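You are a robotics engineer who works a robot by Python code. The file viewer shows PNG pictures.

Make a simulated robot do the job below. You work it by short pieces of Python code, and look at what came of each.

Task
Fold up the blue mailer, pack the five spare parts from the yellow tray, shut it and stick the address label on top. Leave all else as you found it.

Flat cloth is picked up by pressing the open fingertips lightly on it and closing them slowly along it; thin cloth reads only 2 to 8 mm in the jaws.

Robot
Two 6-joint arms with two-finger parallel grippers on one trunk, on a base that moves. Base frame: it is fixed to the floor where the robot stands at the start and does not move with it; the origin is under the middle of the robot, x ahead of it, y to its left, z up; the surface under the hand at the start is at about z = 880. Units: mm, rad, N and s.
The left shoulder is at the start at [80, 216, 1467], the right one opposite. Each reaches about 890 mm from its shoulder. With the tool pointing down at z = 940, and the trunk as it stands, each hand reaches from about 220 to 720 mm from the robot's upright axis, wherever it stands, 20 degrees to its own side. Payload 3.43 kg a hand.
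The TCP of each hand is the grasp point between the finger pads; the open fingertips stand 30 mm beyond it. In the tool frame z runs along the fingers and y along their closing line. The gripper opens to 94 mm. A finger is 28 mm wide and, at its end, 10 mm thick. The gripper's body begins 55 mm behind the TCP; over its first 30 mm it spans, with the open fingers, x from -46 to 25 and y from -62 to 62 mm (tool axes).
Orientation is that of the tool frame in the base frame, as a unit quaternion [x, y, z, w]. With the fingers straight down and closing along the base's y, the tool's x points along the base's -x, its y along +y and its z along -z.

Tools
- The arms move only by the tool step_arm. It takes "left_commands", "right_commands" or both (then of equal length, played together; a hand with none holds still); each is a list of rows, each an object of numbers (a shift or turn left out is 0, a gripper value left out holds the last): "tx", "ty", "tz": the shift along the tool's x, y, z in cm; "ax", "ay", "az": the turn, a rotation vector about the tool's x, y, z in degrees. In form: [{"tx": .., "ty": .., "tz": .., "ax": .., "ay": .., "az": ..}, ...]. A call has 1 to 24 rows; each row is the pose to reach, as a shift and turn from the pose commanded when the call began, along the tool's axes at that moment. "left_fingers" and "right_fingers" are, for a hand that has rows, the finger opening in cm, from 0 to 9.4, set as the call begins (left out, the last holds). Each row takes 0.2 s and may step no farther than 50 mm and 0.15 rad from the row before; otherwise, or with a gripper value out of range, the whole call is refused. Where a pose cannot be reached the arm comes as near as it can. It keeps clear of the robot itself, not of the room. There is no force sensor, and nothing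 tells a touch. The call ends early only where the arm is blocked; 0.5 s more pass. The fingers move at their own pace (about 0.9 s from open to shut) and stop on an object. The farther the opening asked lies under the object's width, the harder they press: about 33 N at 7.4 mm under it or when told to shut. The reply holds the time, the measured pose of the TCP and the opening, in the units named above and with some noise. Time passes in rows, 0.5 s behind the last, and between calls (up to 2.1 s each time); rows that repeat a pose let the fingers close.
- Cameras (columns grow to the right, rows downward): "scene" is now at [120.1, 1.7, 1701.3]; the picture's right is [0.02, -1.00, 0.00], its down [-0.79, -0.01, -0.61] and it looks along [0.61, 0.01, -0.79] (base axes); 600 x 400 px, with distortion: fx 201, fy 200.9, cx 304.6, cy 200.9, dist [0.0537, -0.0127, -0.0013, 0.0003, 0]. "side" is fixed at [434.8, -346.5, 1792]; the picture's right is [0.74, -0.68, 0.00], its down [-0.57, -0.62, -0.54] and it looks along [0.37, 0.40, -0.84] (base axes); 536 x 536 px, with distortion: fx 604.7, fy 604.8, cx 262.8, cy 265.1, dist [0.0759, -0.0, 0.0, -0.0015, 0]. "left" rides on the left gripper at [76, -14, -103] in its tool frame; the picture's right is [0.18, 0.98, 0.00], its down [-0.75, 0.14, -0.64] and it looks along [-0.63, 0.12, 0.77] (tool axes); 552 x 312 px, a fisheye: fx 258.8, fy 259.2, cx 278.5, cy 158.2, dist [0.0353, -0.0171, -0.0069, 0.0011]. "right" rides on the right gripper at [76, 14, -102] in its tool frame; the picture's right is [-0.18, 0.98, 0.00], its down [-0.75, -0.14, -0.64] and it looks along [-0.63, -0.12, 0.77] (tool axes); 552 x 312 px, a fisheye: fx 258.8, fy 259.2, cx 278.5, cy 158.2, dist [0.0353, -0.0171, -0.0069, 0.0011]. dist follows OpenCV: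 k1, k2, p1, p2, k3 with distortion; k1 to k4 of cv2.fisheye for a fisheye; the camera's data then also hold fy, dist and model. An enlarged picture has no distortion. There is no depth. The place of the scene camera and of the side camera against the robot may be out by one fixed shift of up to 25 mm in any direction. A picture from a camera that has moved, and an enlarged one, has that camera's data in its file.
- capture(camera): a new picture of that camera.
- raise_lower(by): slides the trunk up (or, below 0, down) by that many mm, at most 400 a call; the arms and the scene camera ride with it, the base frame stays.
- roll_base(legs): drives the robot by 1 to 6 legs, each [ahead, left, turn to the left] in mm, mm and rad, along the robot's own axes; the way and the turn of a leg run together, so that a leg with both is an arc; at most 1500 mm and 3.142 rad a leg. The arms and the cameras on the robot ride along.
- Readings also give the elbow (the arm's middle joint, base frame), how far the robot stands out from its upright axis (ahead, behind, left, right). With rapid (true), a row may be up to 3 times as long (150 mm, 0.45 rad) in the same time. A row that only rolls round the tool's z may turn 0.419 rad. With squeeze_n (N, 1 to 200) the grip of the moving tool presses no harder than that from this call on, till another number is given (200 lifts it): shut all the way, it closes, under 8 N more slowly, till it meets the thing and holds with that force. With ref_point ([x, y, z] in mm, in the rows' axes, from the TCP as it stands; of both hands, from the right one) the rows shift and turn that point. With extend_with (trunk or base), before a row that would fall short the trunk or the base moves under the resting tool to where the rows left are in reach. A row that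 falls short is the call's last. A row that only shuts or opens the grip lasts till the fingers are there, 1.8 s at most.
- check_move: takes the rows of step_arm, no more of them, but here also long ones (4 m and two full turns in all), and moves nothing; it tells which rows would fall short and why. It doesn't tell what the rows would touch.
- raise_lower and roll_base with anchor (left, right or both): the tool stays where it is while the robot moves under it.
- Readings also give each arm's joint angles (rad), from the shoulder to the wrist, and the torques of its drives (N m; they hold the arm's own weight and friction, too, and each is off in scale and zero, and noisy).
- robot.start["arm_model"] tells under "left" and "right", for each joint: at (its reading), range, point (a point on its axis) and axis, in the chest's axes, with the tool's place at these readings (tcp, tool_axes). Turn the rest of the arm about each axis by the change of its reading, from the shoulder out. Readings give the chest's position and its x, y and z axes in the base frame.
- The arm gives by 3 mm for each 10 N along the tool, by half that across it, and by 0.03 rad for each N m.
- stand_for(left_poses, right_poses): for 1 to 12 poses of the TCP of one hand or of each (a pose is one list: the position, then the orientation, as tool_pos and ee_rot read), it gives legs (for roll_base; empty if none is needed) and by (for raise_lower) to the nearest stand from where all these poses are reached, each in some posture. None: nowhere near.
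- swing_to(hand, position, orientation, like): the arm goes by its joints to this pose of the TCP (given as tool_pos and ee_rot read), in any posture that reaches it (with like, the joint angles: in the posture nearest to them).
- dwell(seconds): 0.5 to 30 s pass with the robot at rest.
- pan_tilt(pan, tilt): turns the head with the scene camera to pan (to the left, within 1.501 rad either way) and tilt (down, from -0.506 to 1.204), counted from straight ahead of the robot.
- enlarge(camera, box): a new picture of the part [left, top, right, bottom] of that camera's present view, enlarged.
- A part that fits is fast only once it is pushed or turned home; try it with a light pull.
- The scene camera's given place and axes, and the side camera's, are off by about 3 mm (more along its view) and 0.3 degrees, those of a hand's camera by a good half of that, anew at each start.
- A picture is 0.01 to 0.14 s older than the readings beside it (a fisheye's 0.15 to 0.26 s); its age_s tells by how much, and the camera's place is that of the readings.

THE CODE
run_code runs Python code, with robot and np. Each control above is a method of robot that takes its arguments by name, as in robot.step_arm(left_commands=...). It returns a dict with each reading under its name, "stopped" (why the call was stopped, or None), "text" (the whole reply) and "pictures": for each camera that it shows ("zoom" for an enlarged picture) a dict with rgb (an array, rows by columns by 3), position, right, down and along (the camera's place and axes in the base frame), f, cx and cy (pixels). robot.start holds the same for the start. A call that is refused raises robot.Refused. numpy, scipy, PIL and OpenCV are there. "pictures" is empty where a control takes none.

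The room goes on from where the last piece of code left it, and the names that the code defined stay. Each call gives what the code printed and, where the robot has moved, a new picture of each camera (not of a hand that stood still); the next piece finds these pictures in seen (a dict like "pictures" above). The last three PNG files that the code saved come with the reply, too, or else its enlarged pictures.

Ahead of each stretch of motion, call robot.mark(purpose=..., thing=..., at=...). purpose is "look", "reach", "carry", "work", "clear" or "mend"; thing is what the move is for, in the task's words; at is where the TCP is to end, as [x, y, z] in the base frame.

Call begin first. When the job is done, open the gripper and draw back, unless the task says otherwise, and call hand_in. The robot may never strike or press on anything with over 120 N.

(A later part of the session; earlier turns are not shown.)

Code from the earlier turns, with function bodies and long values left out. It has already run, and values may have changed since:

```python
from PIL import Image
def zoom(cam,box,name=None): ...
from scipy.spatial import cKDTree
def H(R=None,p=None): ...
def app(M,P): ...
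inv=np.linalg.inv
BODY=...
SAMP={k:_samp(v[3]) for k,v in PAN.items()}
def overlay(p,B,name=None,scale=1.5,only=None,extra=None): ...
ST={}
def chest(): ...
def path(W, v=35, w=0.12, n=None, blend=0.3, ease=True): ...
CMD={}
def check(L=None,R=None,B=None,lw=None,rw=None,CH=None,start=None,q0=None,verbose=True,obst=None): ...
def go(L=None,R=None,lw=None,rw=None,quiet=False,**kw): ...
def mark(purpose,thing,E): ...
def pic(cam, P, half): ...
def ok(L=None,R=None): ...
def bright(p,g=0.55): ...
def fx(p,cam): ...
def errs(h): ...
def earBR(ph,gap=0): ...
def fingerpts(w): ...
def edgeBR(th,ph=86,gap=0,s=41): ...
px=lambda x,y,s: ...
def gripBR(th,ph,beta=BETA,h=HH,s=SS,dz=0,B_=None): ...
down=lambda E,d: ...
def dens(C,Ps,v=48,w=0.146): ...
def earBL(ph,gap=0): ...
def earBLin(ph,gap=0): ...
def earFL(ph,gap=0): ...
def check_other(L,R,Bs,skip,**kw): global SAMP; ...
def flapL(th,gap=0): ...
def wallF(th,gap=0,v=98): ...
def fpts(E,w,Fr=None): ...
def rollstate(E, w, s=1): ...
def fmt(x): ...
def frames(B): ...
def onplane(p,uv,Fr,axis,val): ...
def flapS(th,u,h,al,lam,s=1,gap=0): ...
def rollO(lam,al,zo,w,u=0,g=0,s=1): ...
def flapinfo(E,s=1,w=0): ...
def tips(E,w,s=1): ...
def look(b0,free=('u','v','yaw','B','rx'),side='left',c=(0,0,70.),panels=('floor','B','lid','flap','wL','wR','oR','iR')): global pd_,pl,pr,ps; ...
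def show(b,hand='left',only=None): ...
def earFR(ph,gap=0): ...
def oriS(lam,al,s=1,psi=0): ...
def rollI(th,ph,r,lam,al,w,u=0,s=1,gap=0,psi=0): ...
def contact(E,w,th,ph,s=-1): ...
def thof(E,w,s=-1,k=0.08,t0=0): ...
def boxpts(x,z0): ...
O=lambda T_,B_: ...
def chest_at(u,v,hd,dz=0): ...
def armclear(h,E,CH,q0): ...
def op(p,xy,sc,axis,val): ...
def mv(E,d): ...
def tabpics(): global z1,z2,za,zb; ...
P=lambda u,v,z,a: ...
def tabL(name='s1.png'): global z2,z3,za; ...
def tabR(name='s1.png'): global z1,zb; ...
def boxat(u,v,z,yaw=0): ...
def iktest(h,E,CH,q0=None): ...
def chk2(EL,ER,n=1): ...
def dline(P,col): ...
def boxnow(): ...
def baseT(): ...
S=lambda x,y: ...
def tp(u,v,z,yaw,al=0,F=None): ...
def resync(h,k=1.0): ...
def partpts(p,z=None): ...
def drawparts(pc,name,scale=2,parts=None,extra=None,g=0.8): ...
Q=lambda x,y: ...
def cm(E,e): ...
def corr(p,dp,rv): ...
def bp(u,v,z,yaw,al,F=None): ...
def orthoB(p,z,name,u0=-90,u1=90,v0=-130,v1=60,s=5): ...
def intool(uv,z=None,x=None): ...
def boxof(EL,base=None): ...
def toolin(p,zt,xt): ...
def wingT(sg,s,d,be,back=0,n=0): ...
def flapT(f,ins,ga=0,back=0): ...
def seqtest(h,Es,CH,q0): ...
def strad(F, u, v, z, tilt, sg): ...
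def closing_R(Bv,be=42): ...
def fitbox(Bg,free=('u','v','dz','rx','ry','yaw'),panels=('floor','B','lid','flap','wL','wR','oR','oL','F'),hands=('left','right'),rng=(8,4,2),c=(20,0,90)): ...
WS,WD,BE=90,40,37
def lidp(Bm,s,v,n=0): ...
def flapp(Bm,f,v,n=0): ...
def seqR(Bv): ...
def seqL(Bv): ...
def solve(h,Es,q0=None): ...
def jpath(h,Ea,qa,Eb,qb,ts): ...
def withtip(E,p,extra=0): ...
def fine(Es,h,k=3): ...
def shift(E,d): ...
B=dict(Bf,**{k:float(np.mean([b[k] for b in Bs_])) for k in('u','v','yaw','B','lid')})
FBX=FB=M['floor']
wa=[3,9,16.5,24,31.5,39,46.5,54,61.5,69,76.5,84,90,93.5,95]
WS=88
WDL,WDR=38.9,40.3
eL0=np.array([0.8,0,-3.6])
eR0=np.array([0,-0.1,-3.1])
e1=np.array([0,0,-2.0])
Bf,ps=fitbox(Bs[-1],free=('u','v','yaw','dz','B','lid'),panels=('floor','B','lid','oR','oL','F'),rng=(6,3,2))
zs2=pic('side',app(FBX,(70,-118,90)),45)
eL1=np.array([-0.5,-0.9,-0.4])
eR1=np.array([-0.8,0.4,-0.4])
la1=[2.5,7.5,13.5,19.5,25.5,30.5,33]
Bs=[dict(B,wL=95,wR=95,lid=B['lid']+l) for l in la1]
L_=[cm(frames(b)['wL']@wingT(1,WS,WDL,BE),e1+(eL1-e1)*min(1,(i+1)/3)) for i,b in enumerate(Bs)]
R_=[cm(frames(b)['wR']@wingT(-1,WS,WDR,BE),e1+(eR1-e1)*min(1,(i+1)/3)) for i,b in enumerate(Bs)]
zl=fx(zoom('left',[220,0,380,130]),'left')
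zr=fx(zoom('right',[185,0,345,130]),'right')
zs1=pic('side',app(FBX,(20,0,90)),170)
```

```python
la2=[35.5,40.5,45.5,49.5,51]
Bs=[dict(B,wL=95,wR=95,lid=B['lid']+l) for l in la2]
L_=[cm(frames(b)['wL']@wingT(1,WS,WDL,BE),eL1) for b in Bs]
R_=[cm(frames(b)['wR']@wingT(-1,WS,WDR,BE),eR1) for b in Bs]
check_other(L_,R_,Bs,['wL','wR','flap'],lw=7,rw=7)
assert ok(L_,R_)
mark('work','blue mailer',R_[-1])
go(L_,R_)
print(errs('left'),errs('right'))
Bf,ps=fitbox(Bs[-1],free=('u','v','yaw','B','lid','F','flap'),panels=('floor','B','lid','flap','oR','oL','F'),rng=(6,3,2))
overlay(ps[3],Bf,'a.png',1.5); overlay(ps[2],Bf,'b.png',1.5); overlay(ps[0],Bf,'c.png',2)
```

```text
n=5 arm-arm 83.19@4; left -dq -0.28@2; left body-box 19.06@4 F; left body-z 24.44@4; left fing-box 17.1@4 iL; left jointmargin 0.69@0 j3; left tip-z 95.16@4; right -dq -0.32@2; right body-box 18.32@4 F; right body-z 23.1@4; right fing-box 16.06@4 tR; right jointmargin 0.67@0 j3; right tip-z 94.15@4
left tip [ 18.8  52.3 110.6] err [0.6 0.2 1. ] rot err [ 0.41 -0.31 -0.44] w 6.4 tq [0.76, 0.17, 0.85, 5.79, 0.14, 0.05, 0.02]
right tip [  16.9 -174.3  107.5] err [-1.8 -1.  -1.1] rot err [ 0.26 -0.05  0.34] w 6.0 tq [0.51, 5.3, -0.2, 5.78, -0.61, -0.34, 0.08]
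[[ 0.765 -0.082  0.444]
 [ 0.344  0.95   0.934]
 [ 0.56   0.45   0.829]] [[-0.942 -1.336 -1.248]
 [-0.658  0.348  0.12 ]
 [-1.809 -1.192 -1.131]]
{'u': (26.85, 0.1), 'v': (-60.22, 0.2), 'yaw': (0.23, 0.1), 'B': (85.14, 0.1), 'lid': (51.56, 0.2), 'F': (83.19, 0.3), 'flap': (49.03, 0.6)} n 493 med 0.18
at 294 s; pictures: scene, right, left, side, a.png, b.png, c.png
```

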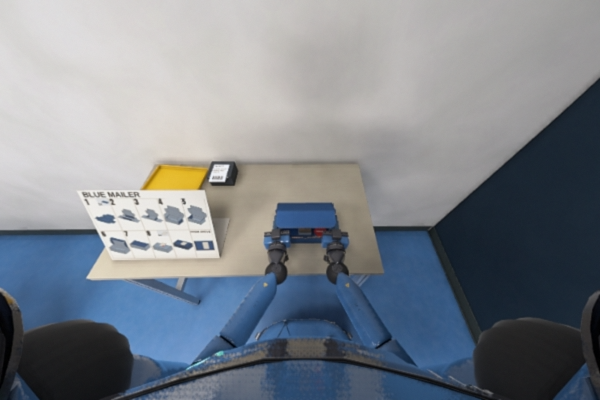

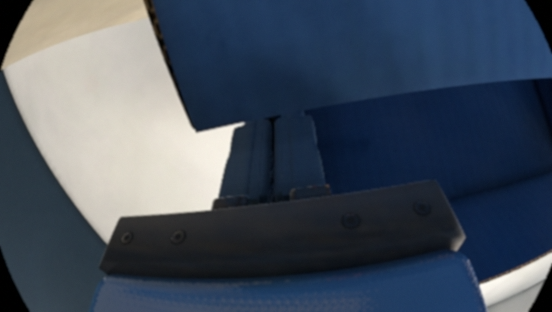

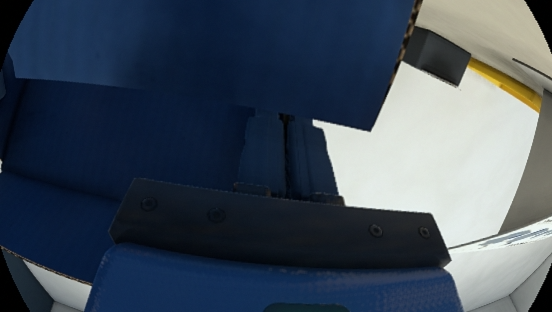

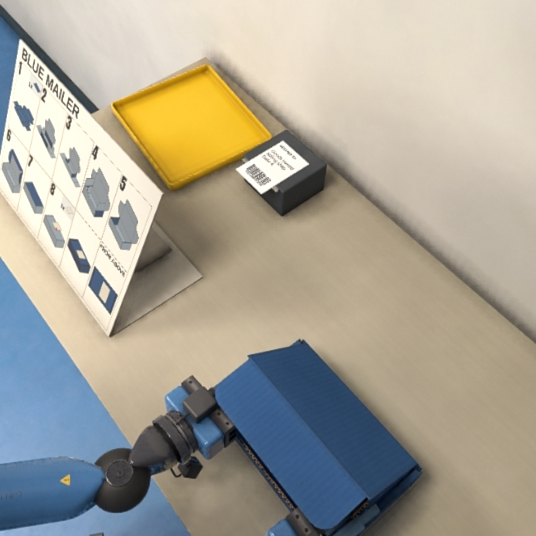

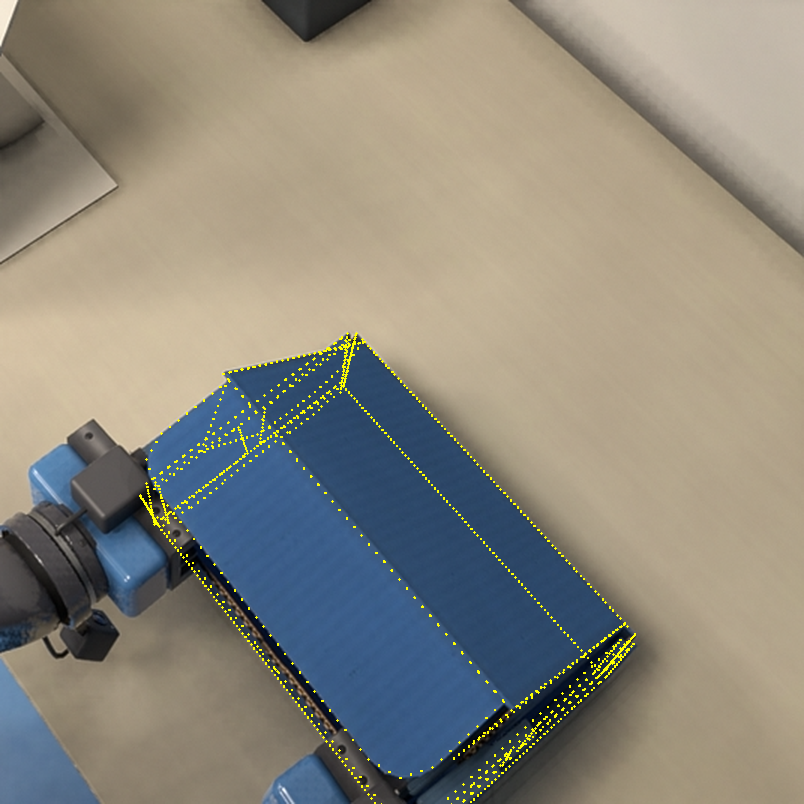

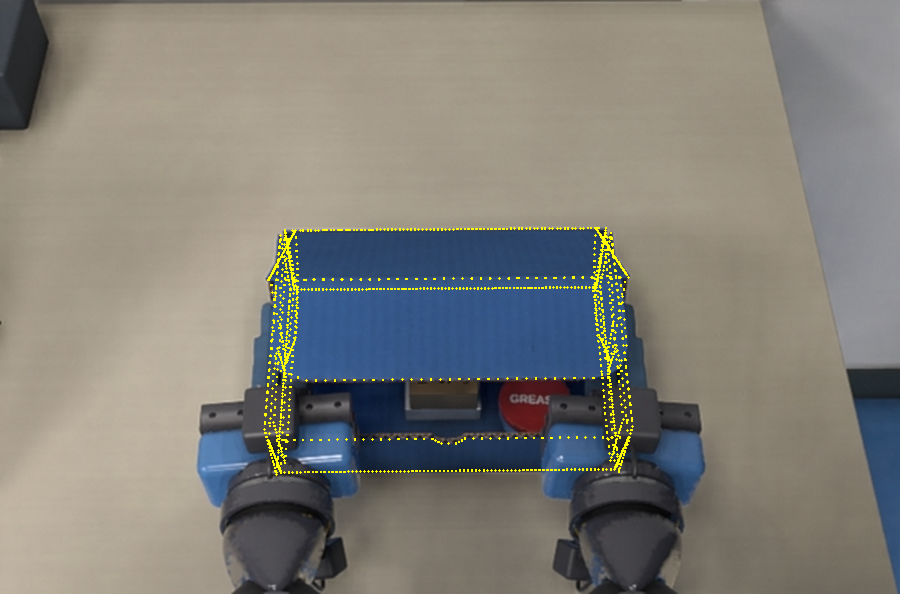

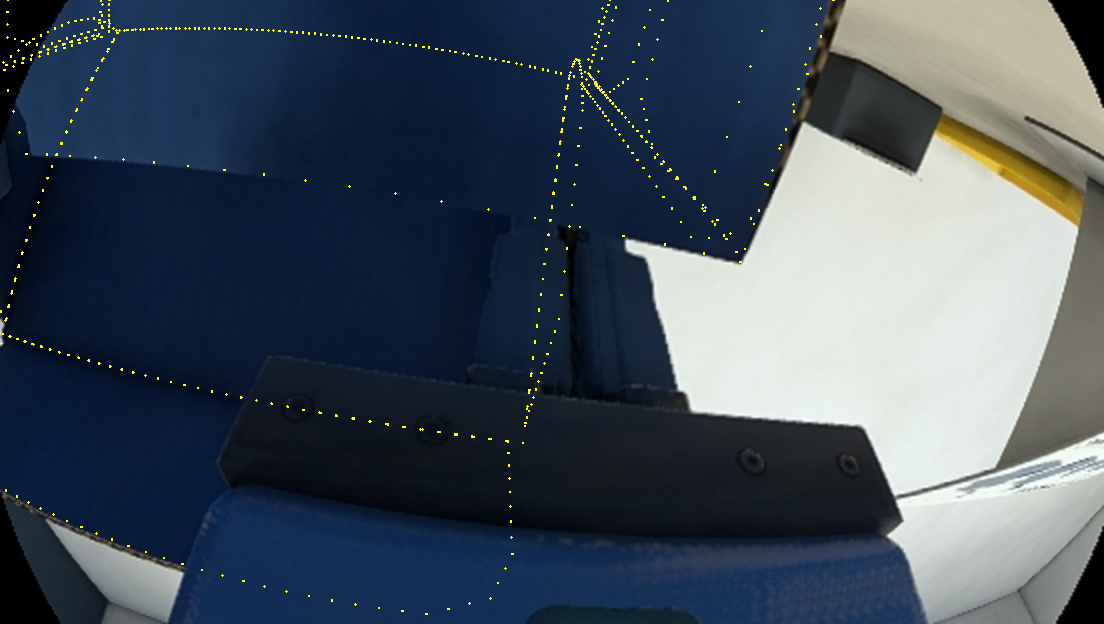

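```python
B=dict(Bf,F=84.5,flap=50,dz=0); M=frames(B); FBX=FB=M['floor']
def th(B_,theta,**kw): return dict(B_,lid=180-B_['B']-theta,**kw)
def contact(Fp,xy,Rw,w=0,n=0):
    # tool pose (world rotation Rw) whose deepest finger point touches the panel's outer face at flat coords xy, n mm off it
    P=fingerpts(w); P=P[P[:,2]>10]; Q=(P@Rw.T)@Fp[:3,:3]; zm=Q[:,2].max(); wgt=np.exp((Q[:,2]-zm)/0.4); c=(Q*wgt[:,None]).sum(0)/wgt.sum()
    t=np.array([xy[0]-c[0],xy[1]-c[1],-n-zm]); return H(Rw,app(Fp,t))
RL=bp(0,0,0,-80,42)[:3,:3]
LS,LV=112,78
def Lon(theta,n=0,R_=None): return contact(frames(th(B,theta))['lid'],(155.3+LS,LV),RL if R_ is None else R_,0,n)
th0=180-B['B']-B['lid']; print(th0)
Ea=shift(CMD['left'],(0,4,0)); Eb=shift(Ea@H(None,[0,0,-50]),(0,6,2))
Ec=bp(-48,185,140,-22,66); Ed=bp(0,165,188,-58,50); Ee=Lon(th0,22); Ef=Lon(th0,5)
L_=path([Ea,Eb,Ec,Ed,Ee,Ef],v=32,w=0.135,blend=0.35)
print(len(L_),[app(inv(FBX),app(a,(0,0,30))).round(0).tolist() for a in L_])
Bw=dict(B,wL=88)
f_=fine(L_,'left'); check(f_[:12],None,Bw,lw=28); check(f_[9:],None,Bw,lw=0,start={'left':f_[8],'right':CMD['right']}); print(ok(L_,None))
```

```text
43.3
15 [[-25.0, 117.0, 112.0], [-46.0, 129.0, 120.0], [-52.0, 145.0, 126.0], [-50.0, 158.0, 132.0], [-44.0, 165.0, 139.0], [-38.0, 170.0, 146.0], [-32.0, 174.0, 154.0], [-25.0, 175.0, 162.0], [-16.0, 168.0, 170.0], [-7.0, 157.0, 175.0], [2.0, 143.0, 180.0], [11.0, 127.0, 183.0], [19.0, 101.0, 180.0], [25.0, 73.0, 173.0], [19.0, 68.0, 164.0]]
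n=12 arm-arm 85.05@0; left -dq -0.49@9; left body-box 4.2@1 flap; left body-z 25.32@0; left fing-box 1.16@6 wL; left jointmargin 0.57@11 j3; left tip-z 95.37@0; right -dq -0.01@0; right body-box 5.96@0 flap; right body-z 23.1@11; right fing-box 0.23@0 wR; right jointmargin 0.89@0 j1; right tip-z 94.46@0
n=36 left -dq -1.38@0; left body-box 35.0@35 lid; left body-z 63.13@0; left card 66.85@20; left fing-box 6.07@35 lid; left jointmargin 0.27@34 j5; left tip-z 114.61@0; right -dq -0.01@0; right body-box 5.96@0 flap; right body-z 23.1@35; right fing-box 0.23@0 wR; right jointmargin 0.89@0 j1; right tip-z 94.46@0
left hand would fall short: row 4, 5 (row 4: the arm can't take that pose from this posture; short by 15.0 mm and 0.105 rad; another posture of the arm reaches the last pose; with extend_with the robot looks for a place from which the rows are in reach)
False
at 294 s; pictures: scene, side
```

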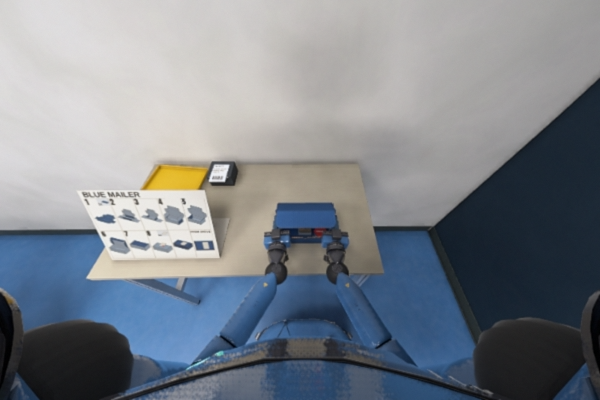

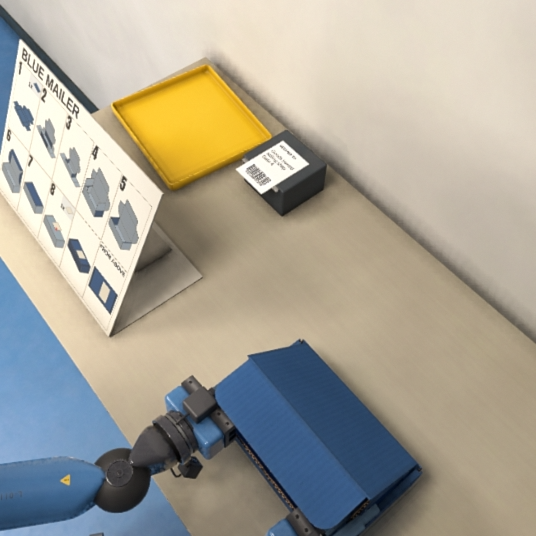

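```python
print(ST['left_joint angles'],ST['right_joint angles'])
Ea=shift(CMD['left'],(0,3,0)); Eb=shift(Ea@H(None,[0,0,-48]),(0,2,0))
Ec=bp(-46,180,125,0,62); Ec2=bp(-22,182,160,-22,46); Ed=bp(8,150,188,-55,42)
L_=path([Ea,Eb],n=2,ease=False)+path([Eb,Ec,Ec2,Ed,Ee,Ef],v=30,w=0.125,blend=0.35)
CH=chest(); Q=solve('left',L_)
for E,q in zip(L_,Q): print(app(inv(FBX),app(E,(0,0,30))).round(0),q[[0,1,3,4,5,6]].round(2))
f_=fine(L_,'left'); check(f_[:15],None,Bw,lw=28); check(f_[12:],None,Bw,lw=0,start={'left':f_[11],'right':CMD['right']}); print(ok(L_,None))
print([round(cKDTree(app(frames(Bw)['wL'],SAMP['wL'])).query(app(E,fingerpts(28)))[0].min(),1) for E in f_[:15]])
print([round(cKDTree(app(frames(Bw)['flap'],SAMP['flap'])).query(np.vstack([app(E,fingerpts(28)),app(E,BODY['left'])]))[0].min(),1) for E in f_[:30]])
```

```text
[-0.501, -0.237, 0.0, 1.642, -1.625, -0.553, 1.761] [-0.428, -0.26, 0.0, 1.658, -1.655, -0.464, 1.789]
[-32. 115. 112.] [-0.55 -0.29  1.7  -1.6  -0.61  1.75]
[-56. 115. 115.] [-0.61 -0.35  1.75 -1.6  -0.66  1.76]
[-54. 126. 117.] [-0.54 -0.37  1.82 -1.42 -0.59  1.57]
[-50. 147. 120.] [-0.41 -0.4   1.93 -0.98 -0.51  1.09]
[-46. 162. 126.] [-0.28 -0.39  2.03 -0.48 -0.54  0.54]
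[-40. 173. 133.] [-0.16 -0.36  2.09 -0.11 -0.68  0.12]
[-35. 180. 140.] [-0.06 -0.31  2.14  0.1  -0.87 -0.13]
[-28. 179. 149.] [ 0.01 -0.24  2.15  0.24 -1.04 -0.31]
[-21. 176. 157.] [ 0.06 -0.17  2.14  0.34 -1.19 -0.45]
[-15. 172. 165.] [ 0.09 -0.1   2.12  0.43 -1.33 -0.55]
[ -8. 167. 172.] [ 0.12 -0.02  2.08  0.49 -1.45 -0.65]
[ -2. 159. 177.] [ 0.13  0.04  2.03  0.55 -1.53 -0.74]
[  4. 147. 180.] [ 0.12  0.11  1.97  0.61 -1.6  -0.82]
[ 11. 133. 182.] [ 0.11  0.17  1.9   0.65 -1.66 -0.9 ]
[ 17. 117. 183.] [ 0.08  0.23  1.82  0.68 -1.7  -0.98]
[ 23.  95. 180.] [ 0.05  0.29  1.73  0.71 -1.73 -1.07]
[ 25.  72. 172.] [ 0.    0.34  1.64  0.73 -1.74 -1.16]
[ 19.  68. 164.] [-0.    0.32  1.63  0.73 -1.74 -1.18]
n=15 arm-arm 84.43@0; left -dq -0.19@12; left body-box 5.08@0 flap; left body-z 25.39@0; left fing-box 2.03@10 wL; left jointmargin 0.54@14 j3; left tip-z 95.44@0; right -dq -0.01@0; right body-box 5.96@0 flap; right body-z 23.1@14; right fing-box 0.23@0 wR; right jointmargin 0.89@0 j1; right tip-z 94.46@0
n=42 left -dq -0.86@0; left body-box 22.87@0 flap; left body-z 70.18@0; left card 84.49@25; left fing-box 6.07@41 lid; left jointmargin 0.27@40 j5; left tip-z 108.89@0; right -dq -0.01@0; right body-box 5.96@0 flap; right body-z 23.1@41; right fing-box 0.23@0 wR; right jointmargin 0.89@0 j1; right tip-z 94.46@0
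True
[np.float64(5.3), np.float64(6.6), np.float64(7.9), np.float64(10.1), np.float64(12.3), np.float64(14.1), np.float64(15.4), np.float64(11.6), np.float64(7.9), np.float64(2.6), np.float64(2.0), np.float64(5.9), np.float64(10.3), np.float64(15.3), np.float64(20.5)]
[np.float64(5.1), np.float64(5.5), np.float64(12.0), np.float64(19.6), np.float64(27.5), np.float64(35.4), np.float64(33.7), np.float64(32.1), np.float64(30.6), np.float64(28.4), np.float64(26.1), np.float64(24.2), np.float64(22.9), np.float64(23.0), np.float64(24.4), np.float64(25.3), np.float64(26.7), np.float64(28.7), np.float64(31.1), np.float64(34.4), np.float64(37.8), np.float64(40.6), np.float64(42.6), np.float64(42.3), np.float64(41.2), np.float64(40.2), np.float64(39.5), np.float64(38.7), np.float64(38.2), np.float64(37.9)]
at 294 s; pictures: scene, side
```

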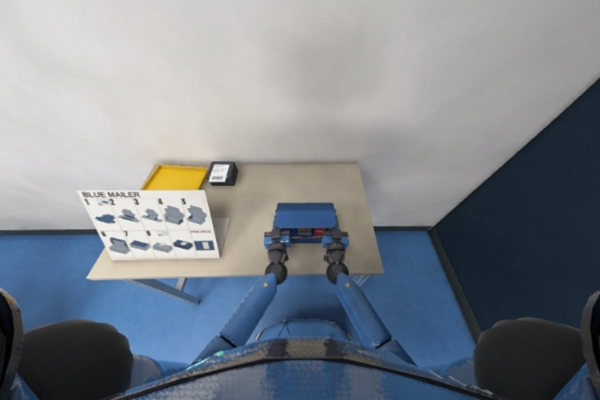

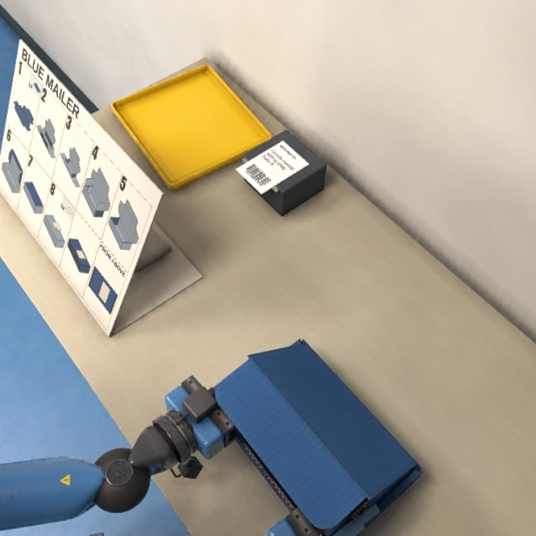

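```python
Eb=shift(Ea@H(None,[0,0,-56]),(0,2,0)); Ec=bp(-56,180,126,0,62)
L1=path([Ea,Eb],n=2,ease=False); L2=path([Eb,Ec,Ec2,Ed,Ee,Ef],v=30,w=0.125,blend=0.35)
assert ok(L1+L2,None)
mark('clear','blue mailer',Eb)
go([CMD['left'],Ea,Ea]+L1,None,lw=28,quiet=True)
mark('reach','blue mailer',Lon(th0))
go(L2,None,lw=0)
print(errs('left'),errs('right'))
Bf,ps=fitbox(Bw,free=('u','v','yaw','B','lid','flap'),panels=('floor','B','lid','flap','oR','oL','F'),rng=(6,3,2))
overlay(ps[3],Bf,'a.png',1.5); overlay(ps[0],Bf,'c.png',2)
zl=fx(zoom('left',[200,20,360,160]),'left'); Image.fromarray(bright(zl,0.7)).save('b.png')
```

```text
left tip [ 45.   10.4 164.2] err [-0.2  2.2 -0.3] rot err [-0.39  0.36 -0.13] w 0.0 tq [0.7, 11.78, 0.97, 7.79, 0.67, 0.69, -0.2]
right tip [  16.5 -173.9  107.1] err [-2.2 -0.6 -1.5] rot err [0.22 0.03 0.33] w 6.0 tq [0.05, 4.69, -0.08, 6.34, -0.38, -0.51, -0.04]
[[ 0.577  1.18  -2.402]
 [-0.418  1.713 -0.229]
 [-0.063  2.361 -0.363]] [[-1.263 -1.059 -1.548]
 [-1.729  0.255 -1.157]
 [-2.251 -0.793 -1.469]]
{'u': (26.95, 0.1), 'v': (-60.04, 0.2), 'yaw': (0.2, 0.1), 'B': (85.54, 0.1), 'lid': (51.79, 0.2), 'flap': (46.04, 0.8)} n 603 med 0.37
at 300 s; pictures: scene, left, side, a.png, c.png, b.png
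```

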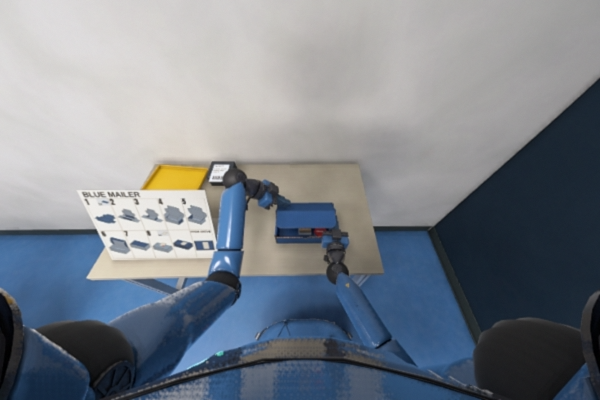

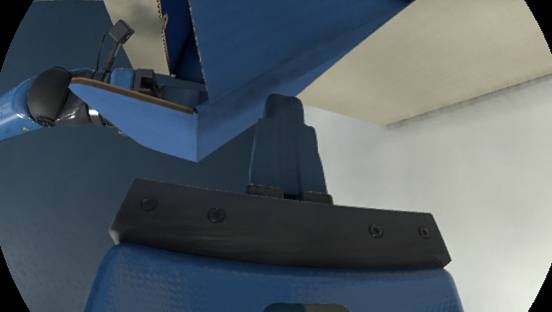

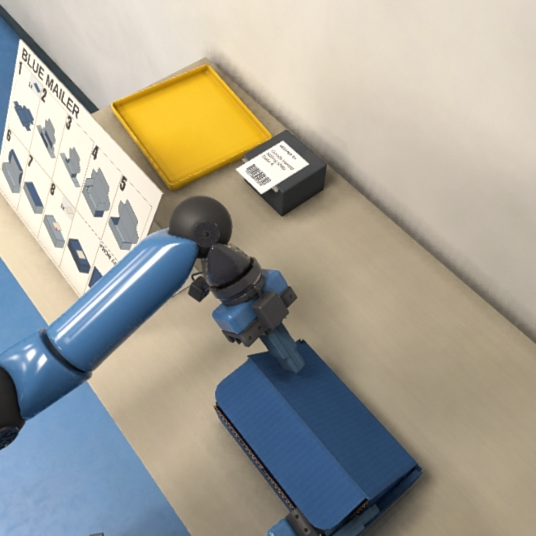

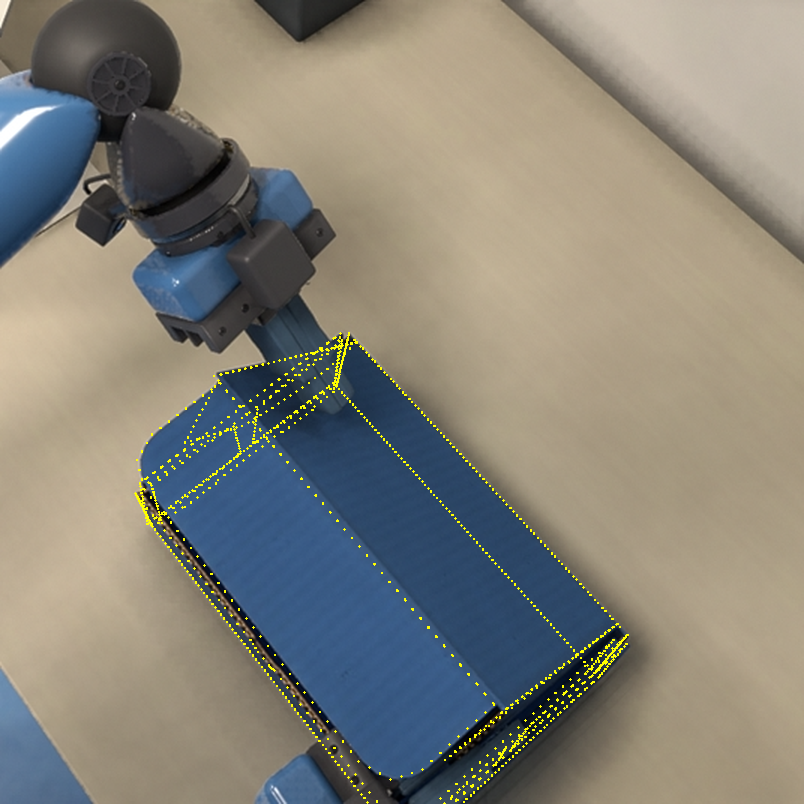

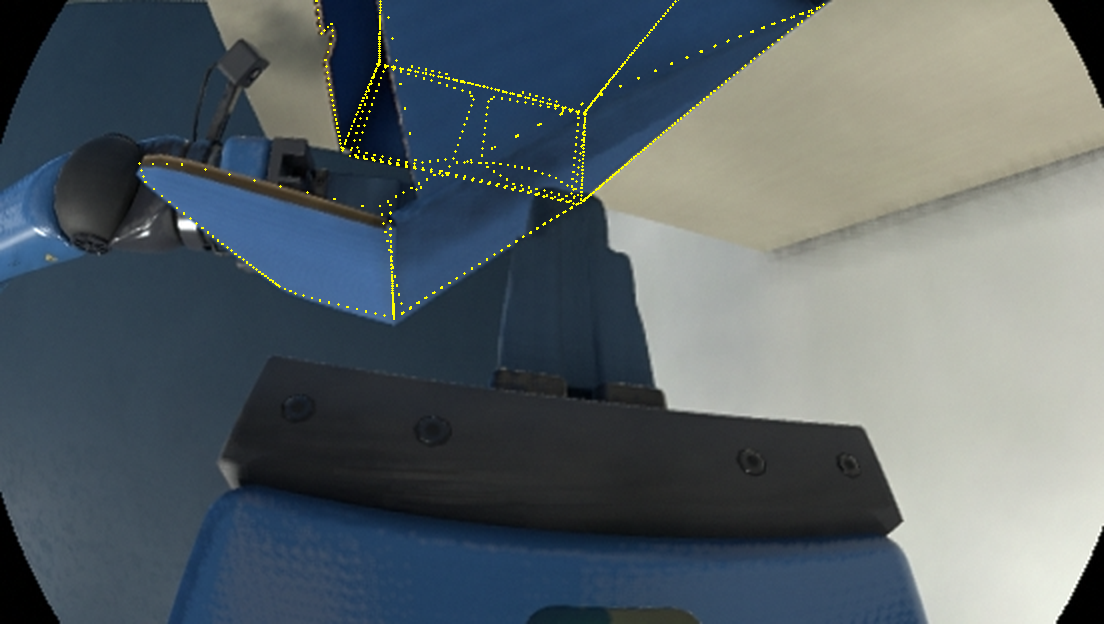

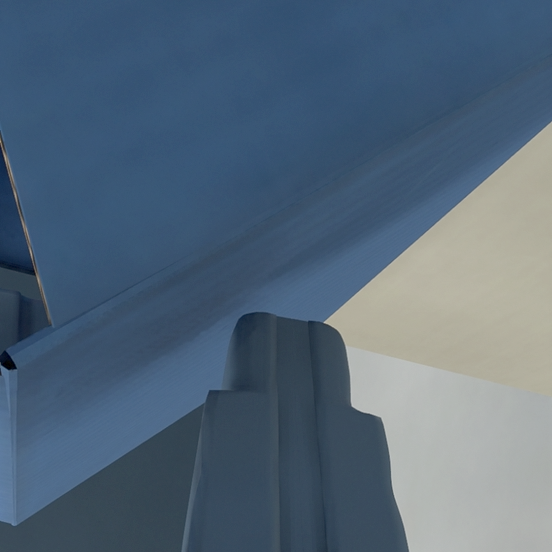

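```python
B=dict(B,u=26.9,v=-60.1,yaw=0.2,B=85.3,lid=51.6,flap=50,wL=88,wR=88); M=frames(B); FBX=FB=M['floor']; th0=180-B['B']-B['lid']
RR=bp(0,0,0,0,22)[:3,:3]; FF=46
def Ron(theta,phi,n=0,f=None): return contact(frames(th(B,theta,flap=phi))['flap'],(310.5+(f or FF),0),RR,0,n)
eL=np.array([0,1.6,-0.8])
Ea=shift(CMD['right'],(0,-3,0)); Eb=shift(Ea@H(None,[0,0,-56]),(0,-2,0))
R1=path([Ea,Eb],n=2,ease=False)
R2=path([Eb,bp(-60,-180,128,0,62),bp(-84,-150,172,0,42),bp(-96,-30,168,0,26),Ron(28,50,8)],v=30,w=0.125,blend=0.35)
n=len(R2); ths=np.interp(np.arange(n),[0,2,n-3,n-1],[th0+1,th0+0.5,28,28])
L2=[cm(Lon(t),eL) for t in ths]; Bs=[th(B,min(t,th0+1)) for t in ths]
for a,b,t in zip(L2,R2,ths): print(round(t,1),app(inv(FBX),app(a,(0,0,30))).round(0),app(inv(FBX),app(b,(0,0,30))).round(0))
check(L2,R2,Bs,lw=0,rw=10,start={'left':CMD['left'],'right':Eb}); print(ok([CMD['left']]*2+L2,R1+R2))
phs=[54,62,70,78,86,93,98]; R3=[Ron(28,p) for p in phs]+[Ron(t,98) for t in(25,22,20)]; B3=[th(B,28,flap=p) for p in phs]+[th(B,t,flap=98) for t in (25,22,20)]; L3=[Lon(28)]*7+[Lon(t) for t in(25,22,20)]
check_other(L3,R3,B3,['lid','flap'],lw=0,rw=0,start={'left':L2[-1],'right':R2[-1]})
for b,E in zip(B3,R3): print(b['flap'],flapp(b,69,0).round(1),app(inv(FBX),app(E,(0,0,30))).round(0))
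```

```text
44.1 [ 16.  67. 163.] [ -63. -126.  117.]
43.8 [ 16.  67. 162.] [ -62. -146.  122.]
43.6 [ 15.  67. 162.] [ -63. -159.  128.]
41.4 [ 12.  67. 159.] [ -66. -165.  137.]
39.1 [  9.  67. 156.] [ -71. -166.  149.]
36.9 [  6.  67. 153.] [ -78. -146.  160.]
34.7 [  3.  67. 150.] [ -85. -119.  167.]
32.5 [ -0.  67. 146.] [-90. -91. 170.]
30.2 [ -3.  67. 143.] [-92. -63. 167.]
28.0 [ -5.  67. 139.] [-95. -34. 161.]
28.0 [ -5.  67. 139.] [-97.  -9. 148.]
28.0 [ -5.  67. 139.] [-97.   0. 141.]
n=12 arm-arm 23.26@11; left -dq -0.01@7; left body-box 31.74@0 lid; left card 98.19@9; left fing-box 1.75@1 lid; left jointmargin 0.28@3 j5; right -dq -0.55@1; right body-box 36.05@1 flap; right body-z 42.0@0; right fing-box 7.65@6 flap; right jointmargin 0.22@11 j5; right tip-z 103.07@0
True
n=10 arm-arm 21.42@9; left -dq -0.08@0; left body-box 44.85@6 wL; left card 95.61@9; left fing-box 24.1@0 wL; left jointmargin 0.31@6 j5; left tip-z 115.76@9; right -dq -1.43@0; right body-box 74.64@9 wL; right fing-box 5.4@9 F; right jointmargin 0.26@0 j5; right tip-z 74.27@9
54 [-113.8   -0.   120.1] [-103.    0.  126.]
62 [-109.1    0.   111.7] [-102.    0.  120.]
70 [-103.3    0.   104. ] [-99.   0. 114.]
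78 [-96.4  -0.   97.2] [-95.   0. 110.]
86 [-88.7  -0.   91.4] [-90.   0. 106.]
93 [-81.4  -0.   87.3] [-85.   0. 103.]
98 [-75.9  -0.   84.9] [-81.   0. 101.]
98 [-76.1  -0.   76.4] [-82.  -0.  93.]
98 [-75.9  -0.   68. ] [-83.   0.  85.]
98 [-75.5  -0.   62.3] [-84.  -0.  80.]
at 300 s; pictures: scene, side
```

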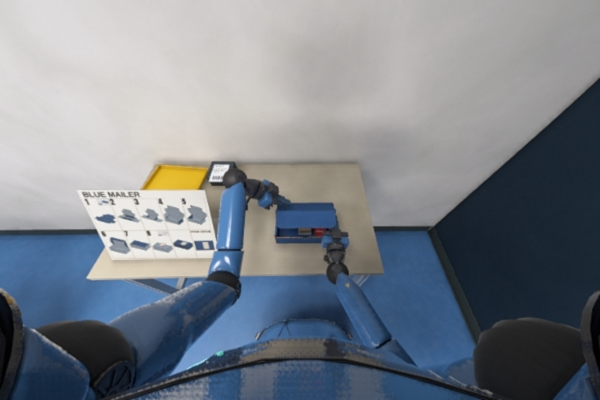

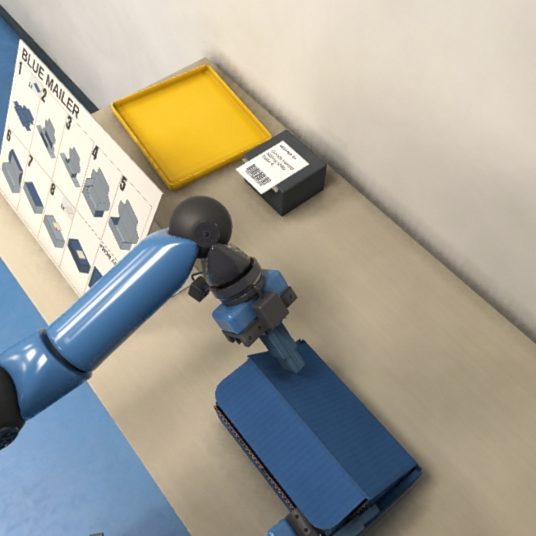

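```python
R2=path([Eb,bp(-60,-180,128,0,62),bp(-84,-160,182,0,44),bp(-96,-30,172,0,28),Ron(28,50,8)],v=30,w=0.125,blend=0.35)
n=len(R2); ths=np.interp(np.arange(n),[0,2,n-4,n-1],[th0+1,th0+0.5,28,28])
L2=[cm(Lon(t),eL) for t in ths]; Bs=[th(B,min(t,th0+1)) for t in ths]
check(L2,R2,Bs,lw=0,rw=10,start={'left':CMD['left'],'right':Eb}); assert ok([CMD['left']]*2+L2,R1+R2)
mark('clear','blue mailer',Eb)
go([L2[0]]*5,[CMD['right'],Ea,Ea]+R1,rw=28,quiet=True)
mark('work','blue mailer',L2[-1])
go(L2,R2,rw=0)
print(errs('left'),errs('right'))
Bf,ps=fitbox(Bs[-1],free=('u','v','yaw','B','lid','flap'),panels=('floor','B','lid','flap','oR','oL','F'),rng=(6,3,2))
overlay(ps[3],Bf,'a.png',1.5); overlay(ps[0],Bf,'c.png',2); overlay(ps[1],Bf,'b.png',2); print(180-Bf['B']-Bf['lid'])
```

```text
n=12 arm-arm 23.26@11; left -dq -0.01@8; left body-box 31.74@0 lid; left card 98.19@8; left fing-box 1.75@1 lid; left jointmargin 0.28@3 j5; right -dq -0.56@1; right body-box 36.06@1 flap; right body-z 42.11@0; right fing-box 9.0@11 flap; right jointmargin 0.22@11 j5; right tip-z 103.09@0
left tip [ 19.1   7.6 138. ] err [-2.2  0.8 -1.4] rot err [-0.42  0.37 -0.08] w 0.0 tq [0.27, 10.45, 0.75, 7.23, 0.61, 0.39, -0.31]
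right tip [-71.  -59.9 137.9] err [-0.6  0.5 -2.6] rot err [-0.01  0.07  0.28] w 0.0 tq [-0.18, 9.84, -0.23, 6.21, -0.32, 0.43, -0.08]
[[ 0.861  0.625 -2.617]
 [-1.37  -0.005 -2.33 ]
 [-2.015  0.945 -1.498]] [[-0.393 -0.655 -3.135]
 [-1.543 -1.048 -2.841]
 [-0.549  0.491 -2.575]]
{'u': (23.74, 0.2), 'v': (-60.32, 0.1), 'yaw': (0.59, 0.1), 'B': (84.7, 0.2), 'lid': (68.4, 0.2), 'flap': (46.31, 0.9)} n 810 med 0.75
26.89999999999999
at 304 s; pictures: scene, right, left, side, a.png, c.png, b.png
```

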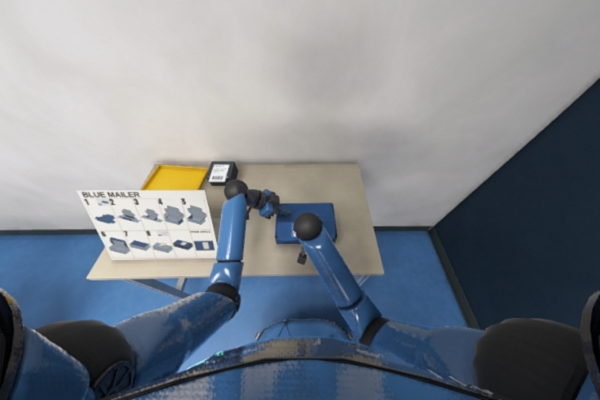

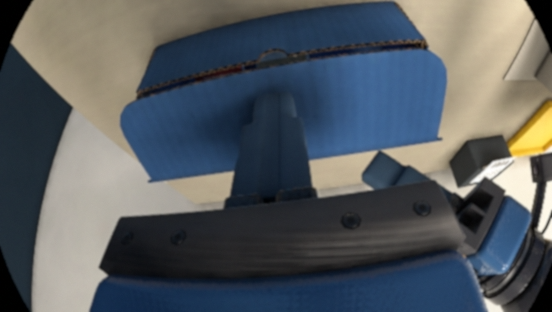

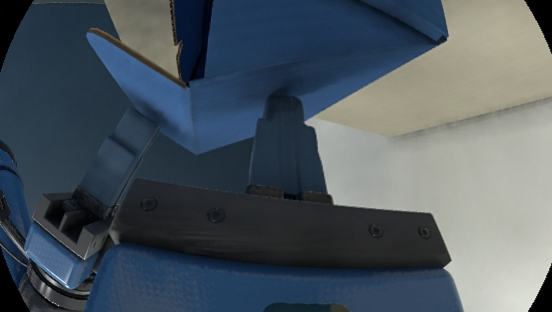

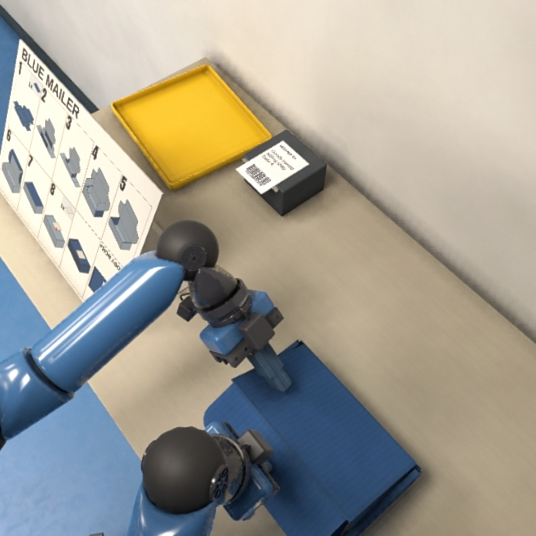

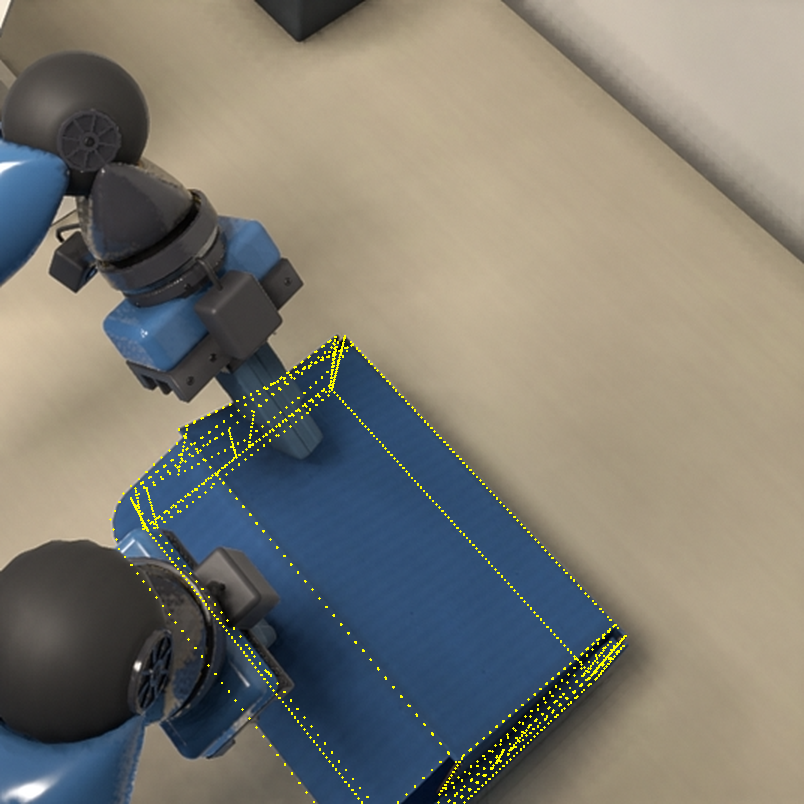

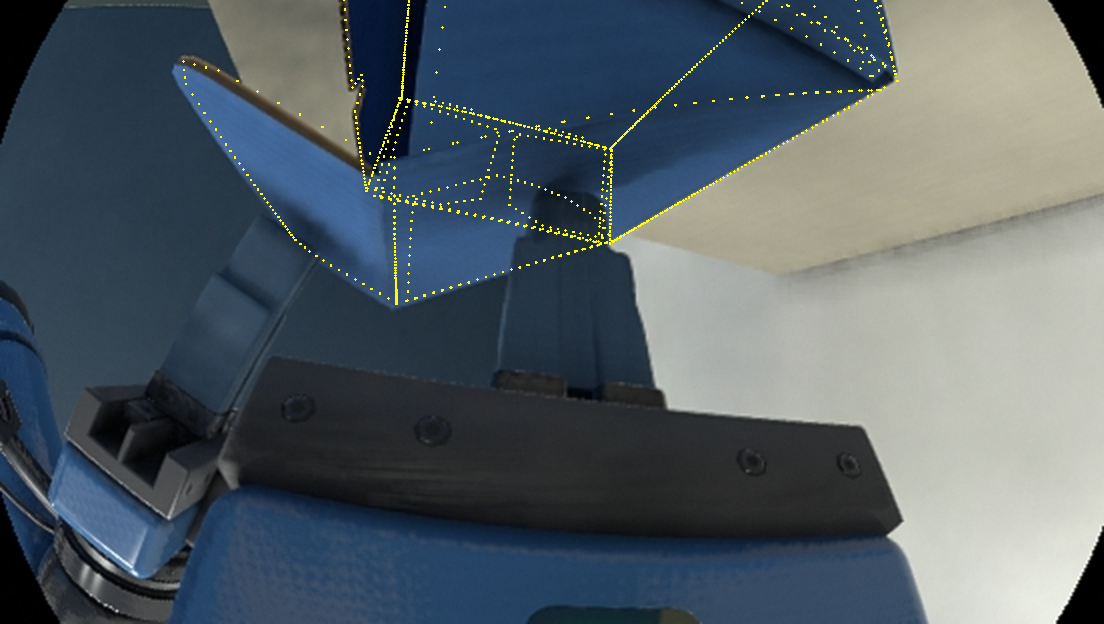

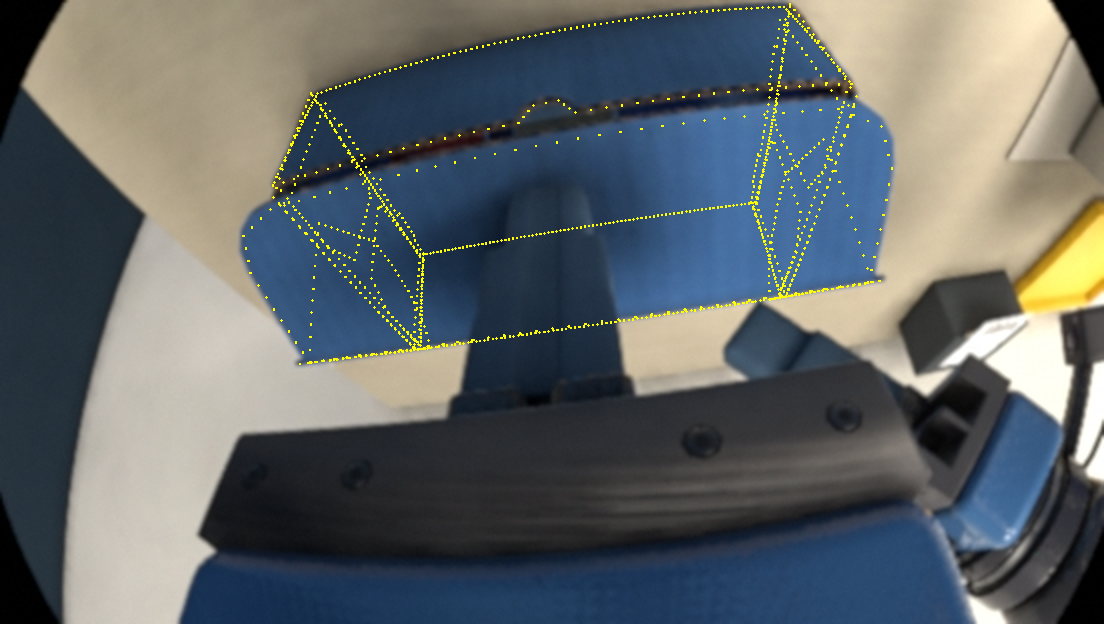

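```python
B=dict(B,u=24.8,v=-60.2,yaw=0.45,B=85.0); M=frames(B); FBX=FB=M['floor']
eR=np.array([-0.8,-0.4,-2.2])
phs=[52,60,68,76,84,91,96,98]; R3=[cm(Ron(27.2,p,1.5),eR) for p in phs]
assert ok(None,R3)
mark('work','blue mailer',R3[-1])
go(None,R3)
print(errs('left'),errs('right'))
Bf,ps=fitbox(th(B,27.2,flap=98),free=('u','v','yaw','B','lid'),panels=('floor','B','lid','oR','oL','F'),rng=(6,3,2))
overlay(ps[3],Bf,'a.png',1.5); overlay(ps[1],Bf,'b.png',2); print(180-Bf['B']-Bf['lid'])
zl=fx(zoom('left',[80,0,300,170]),'left'); overlay(zl,Bf,'c.png',1.6,only=['F','flap','lid'])
```

```text
left tip [ 20.    8.2 138.4] err [-1.3  1.5 -1.1] rot err [-0.37  0.32 -0.11] w 0.0 tq [0.17, 10.47, 0.55, 7.39, 0.8, 0.63, -0.22]
right tip [-58.8 -60.4 100. ] err [-2.   0.  -1.7] rot err [ 0.25 -0.05  0.36] w 0.0 tq [0.47, 11.15, 0.22, 5.79, -0.63, 0.65, -0.06]
[[ 0.517  1.201 -2.117]
 [ 0.765  0.49  -1.72 ]
 [-1.12   1.616 -1.175]] [[-2.263 -0.86  -2.881]
 [-0.712 -0.846 -1.744]
 [-2.003 -0.153 -1.756]]
{'u': (33.43, 0.1), 'v': (-61.18, 0.1), 'yaw': (0.14, 0.1), 'B': (84.85, 0.1), 'lid': (70.85, 0.5)} n 724 med 0.4
24.30000000000001
at 306 s; pictures: scene, right, side, a.png, b.png, c.png
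```

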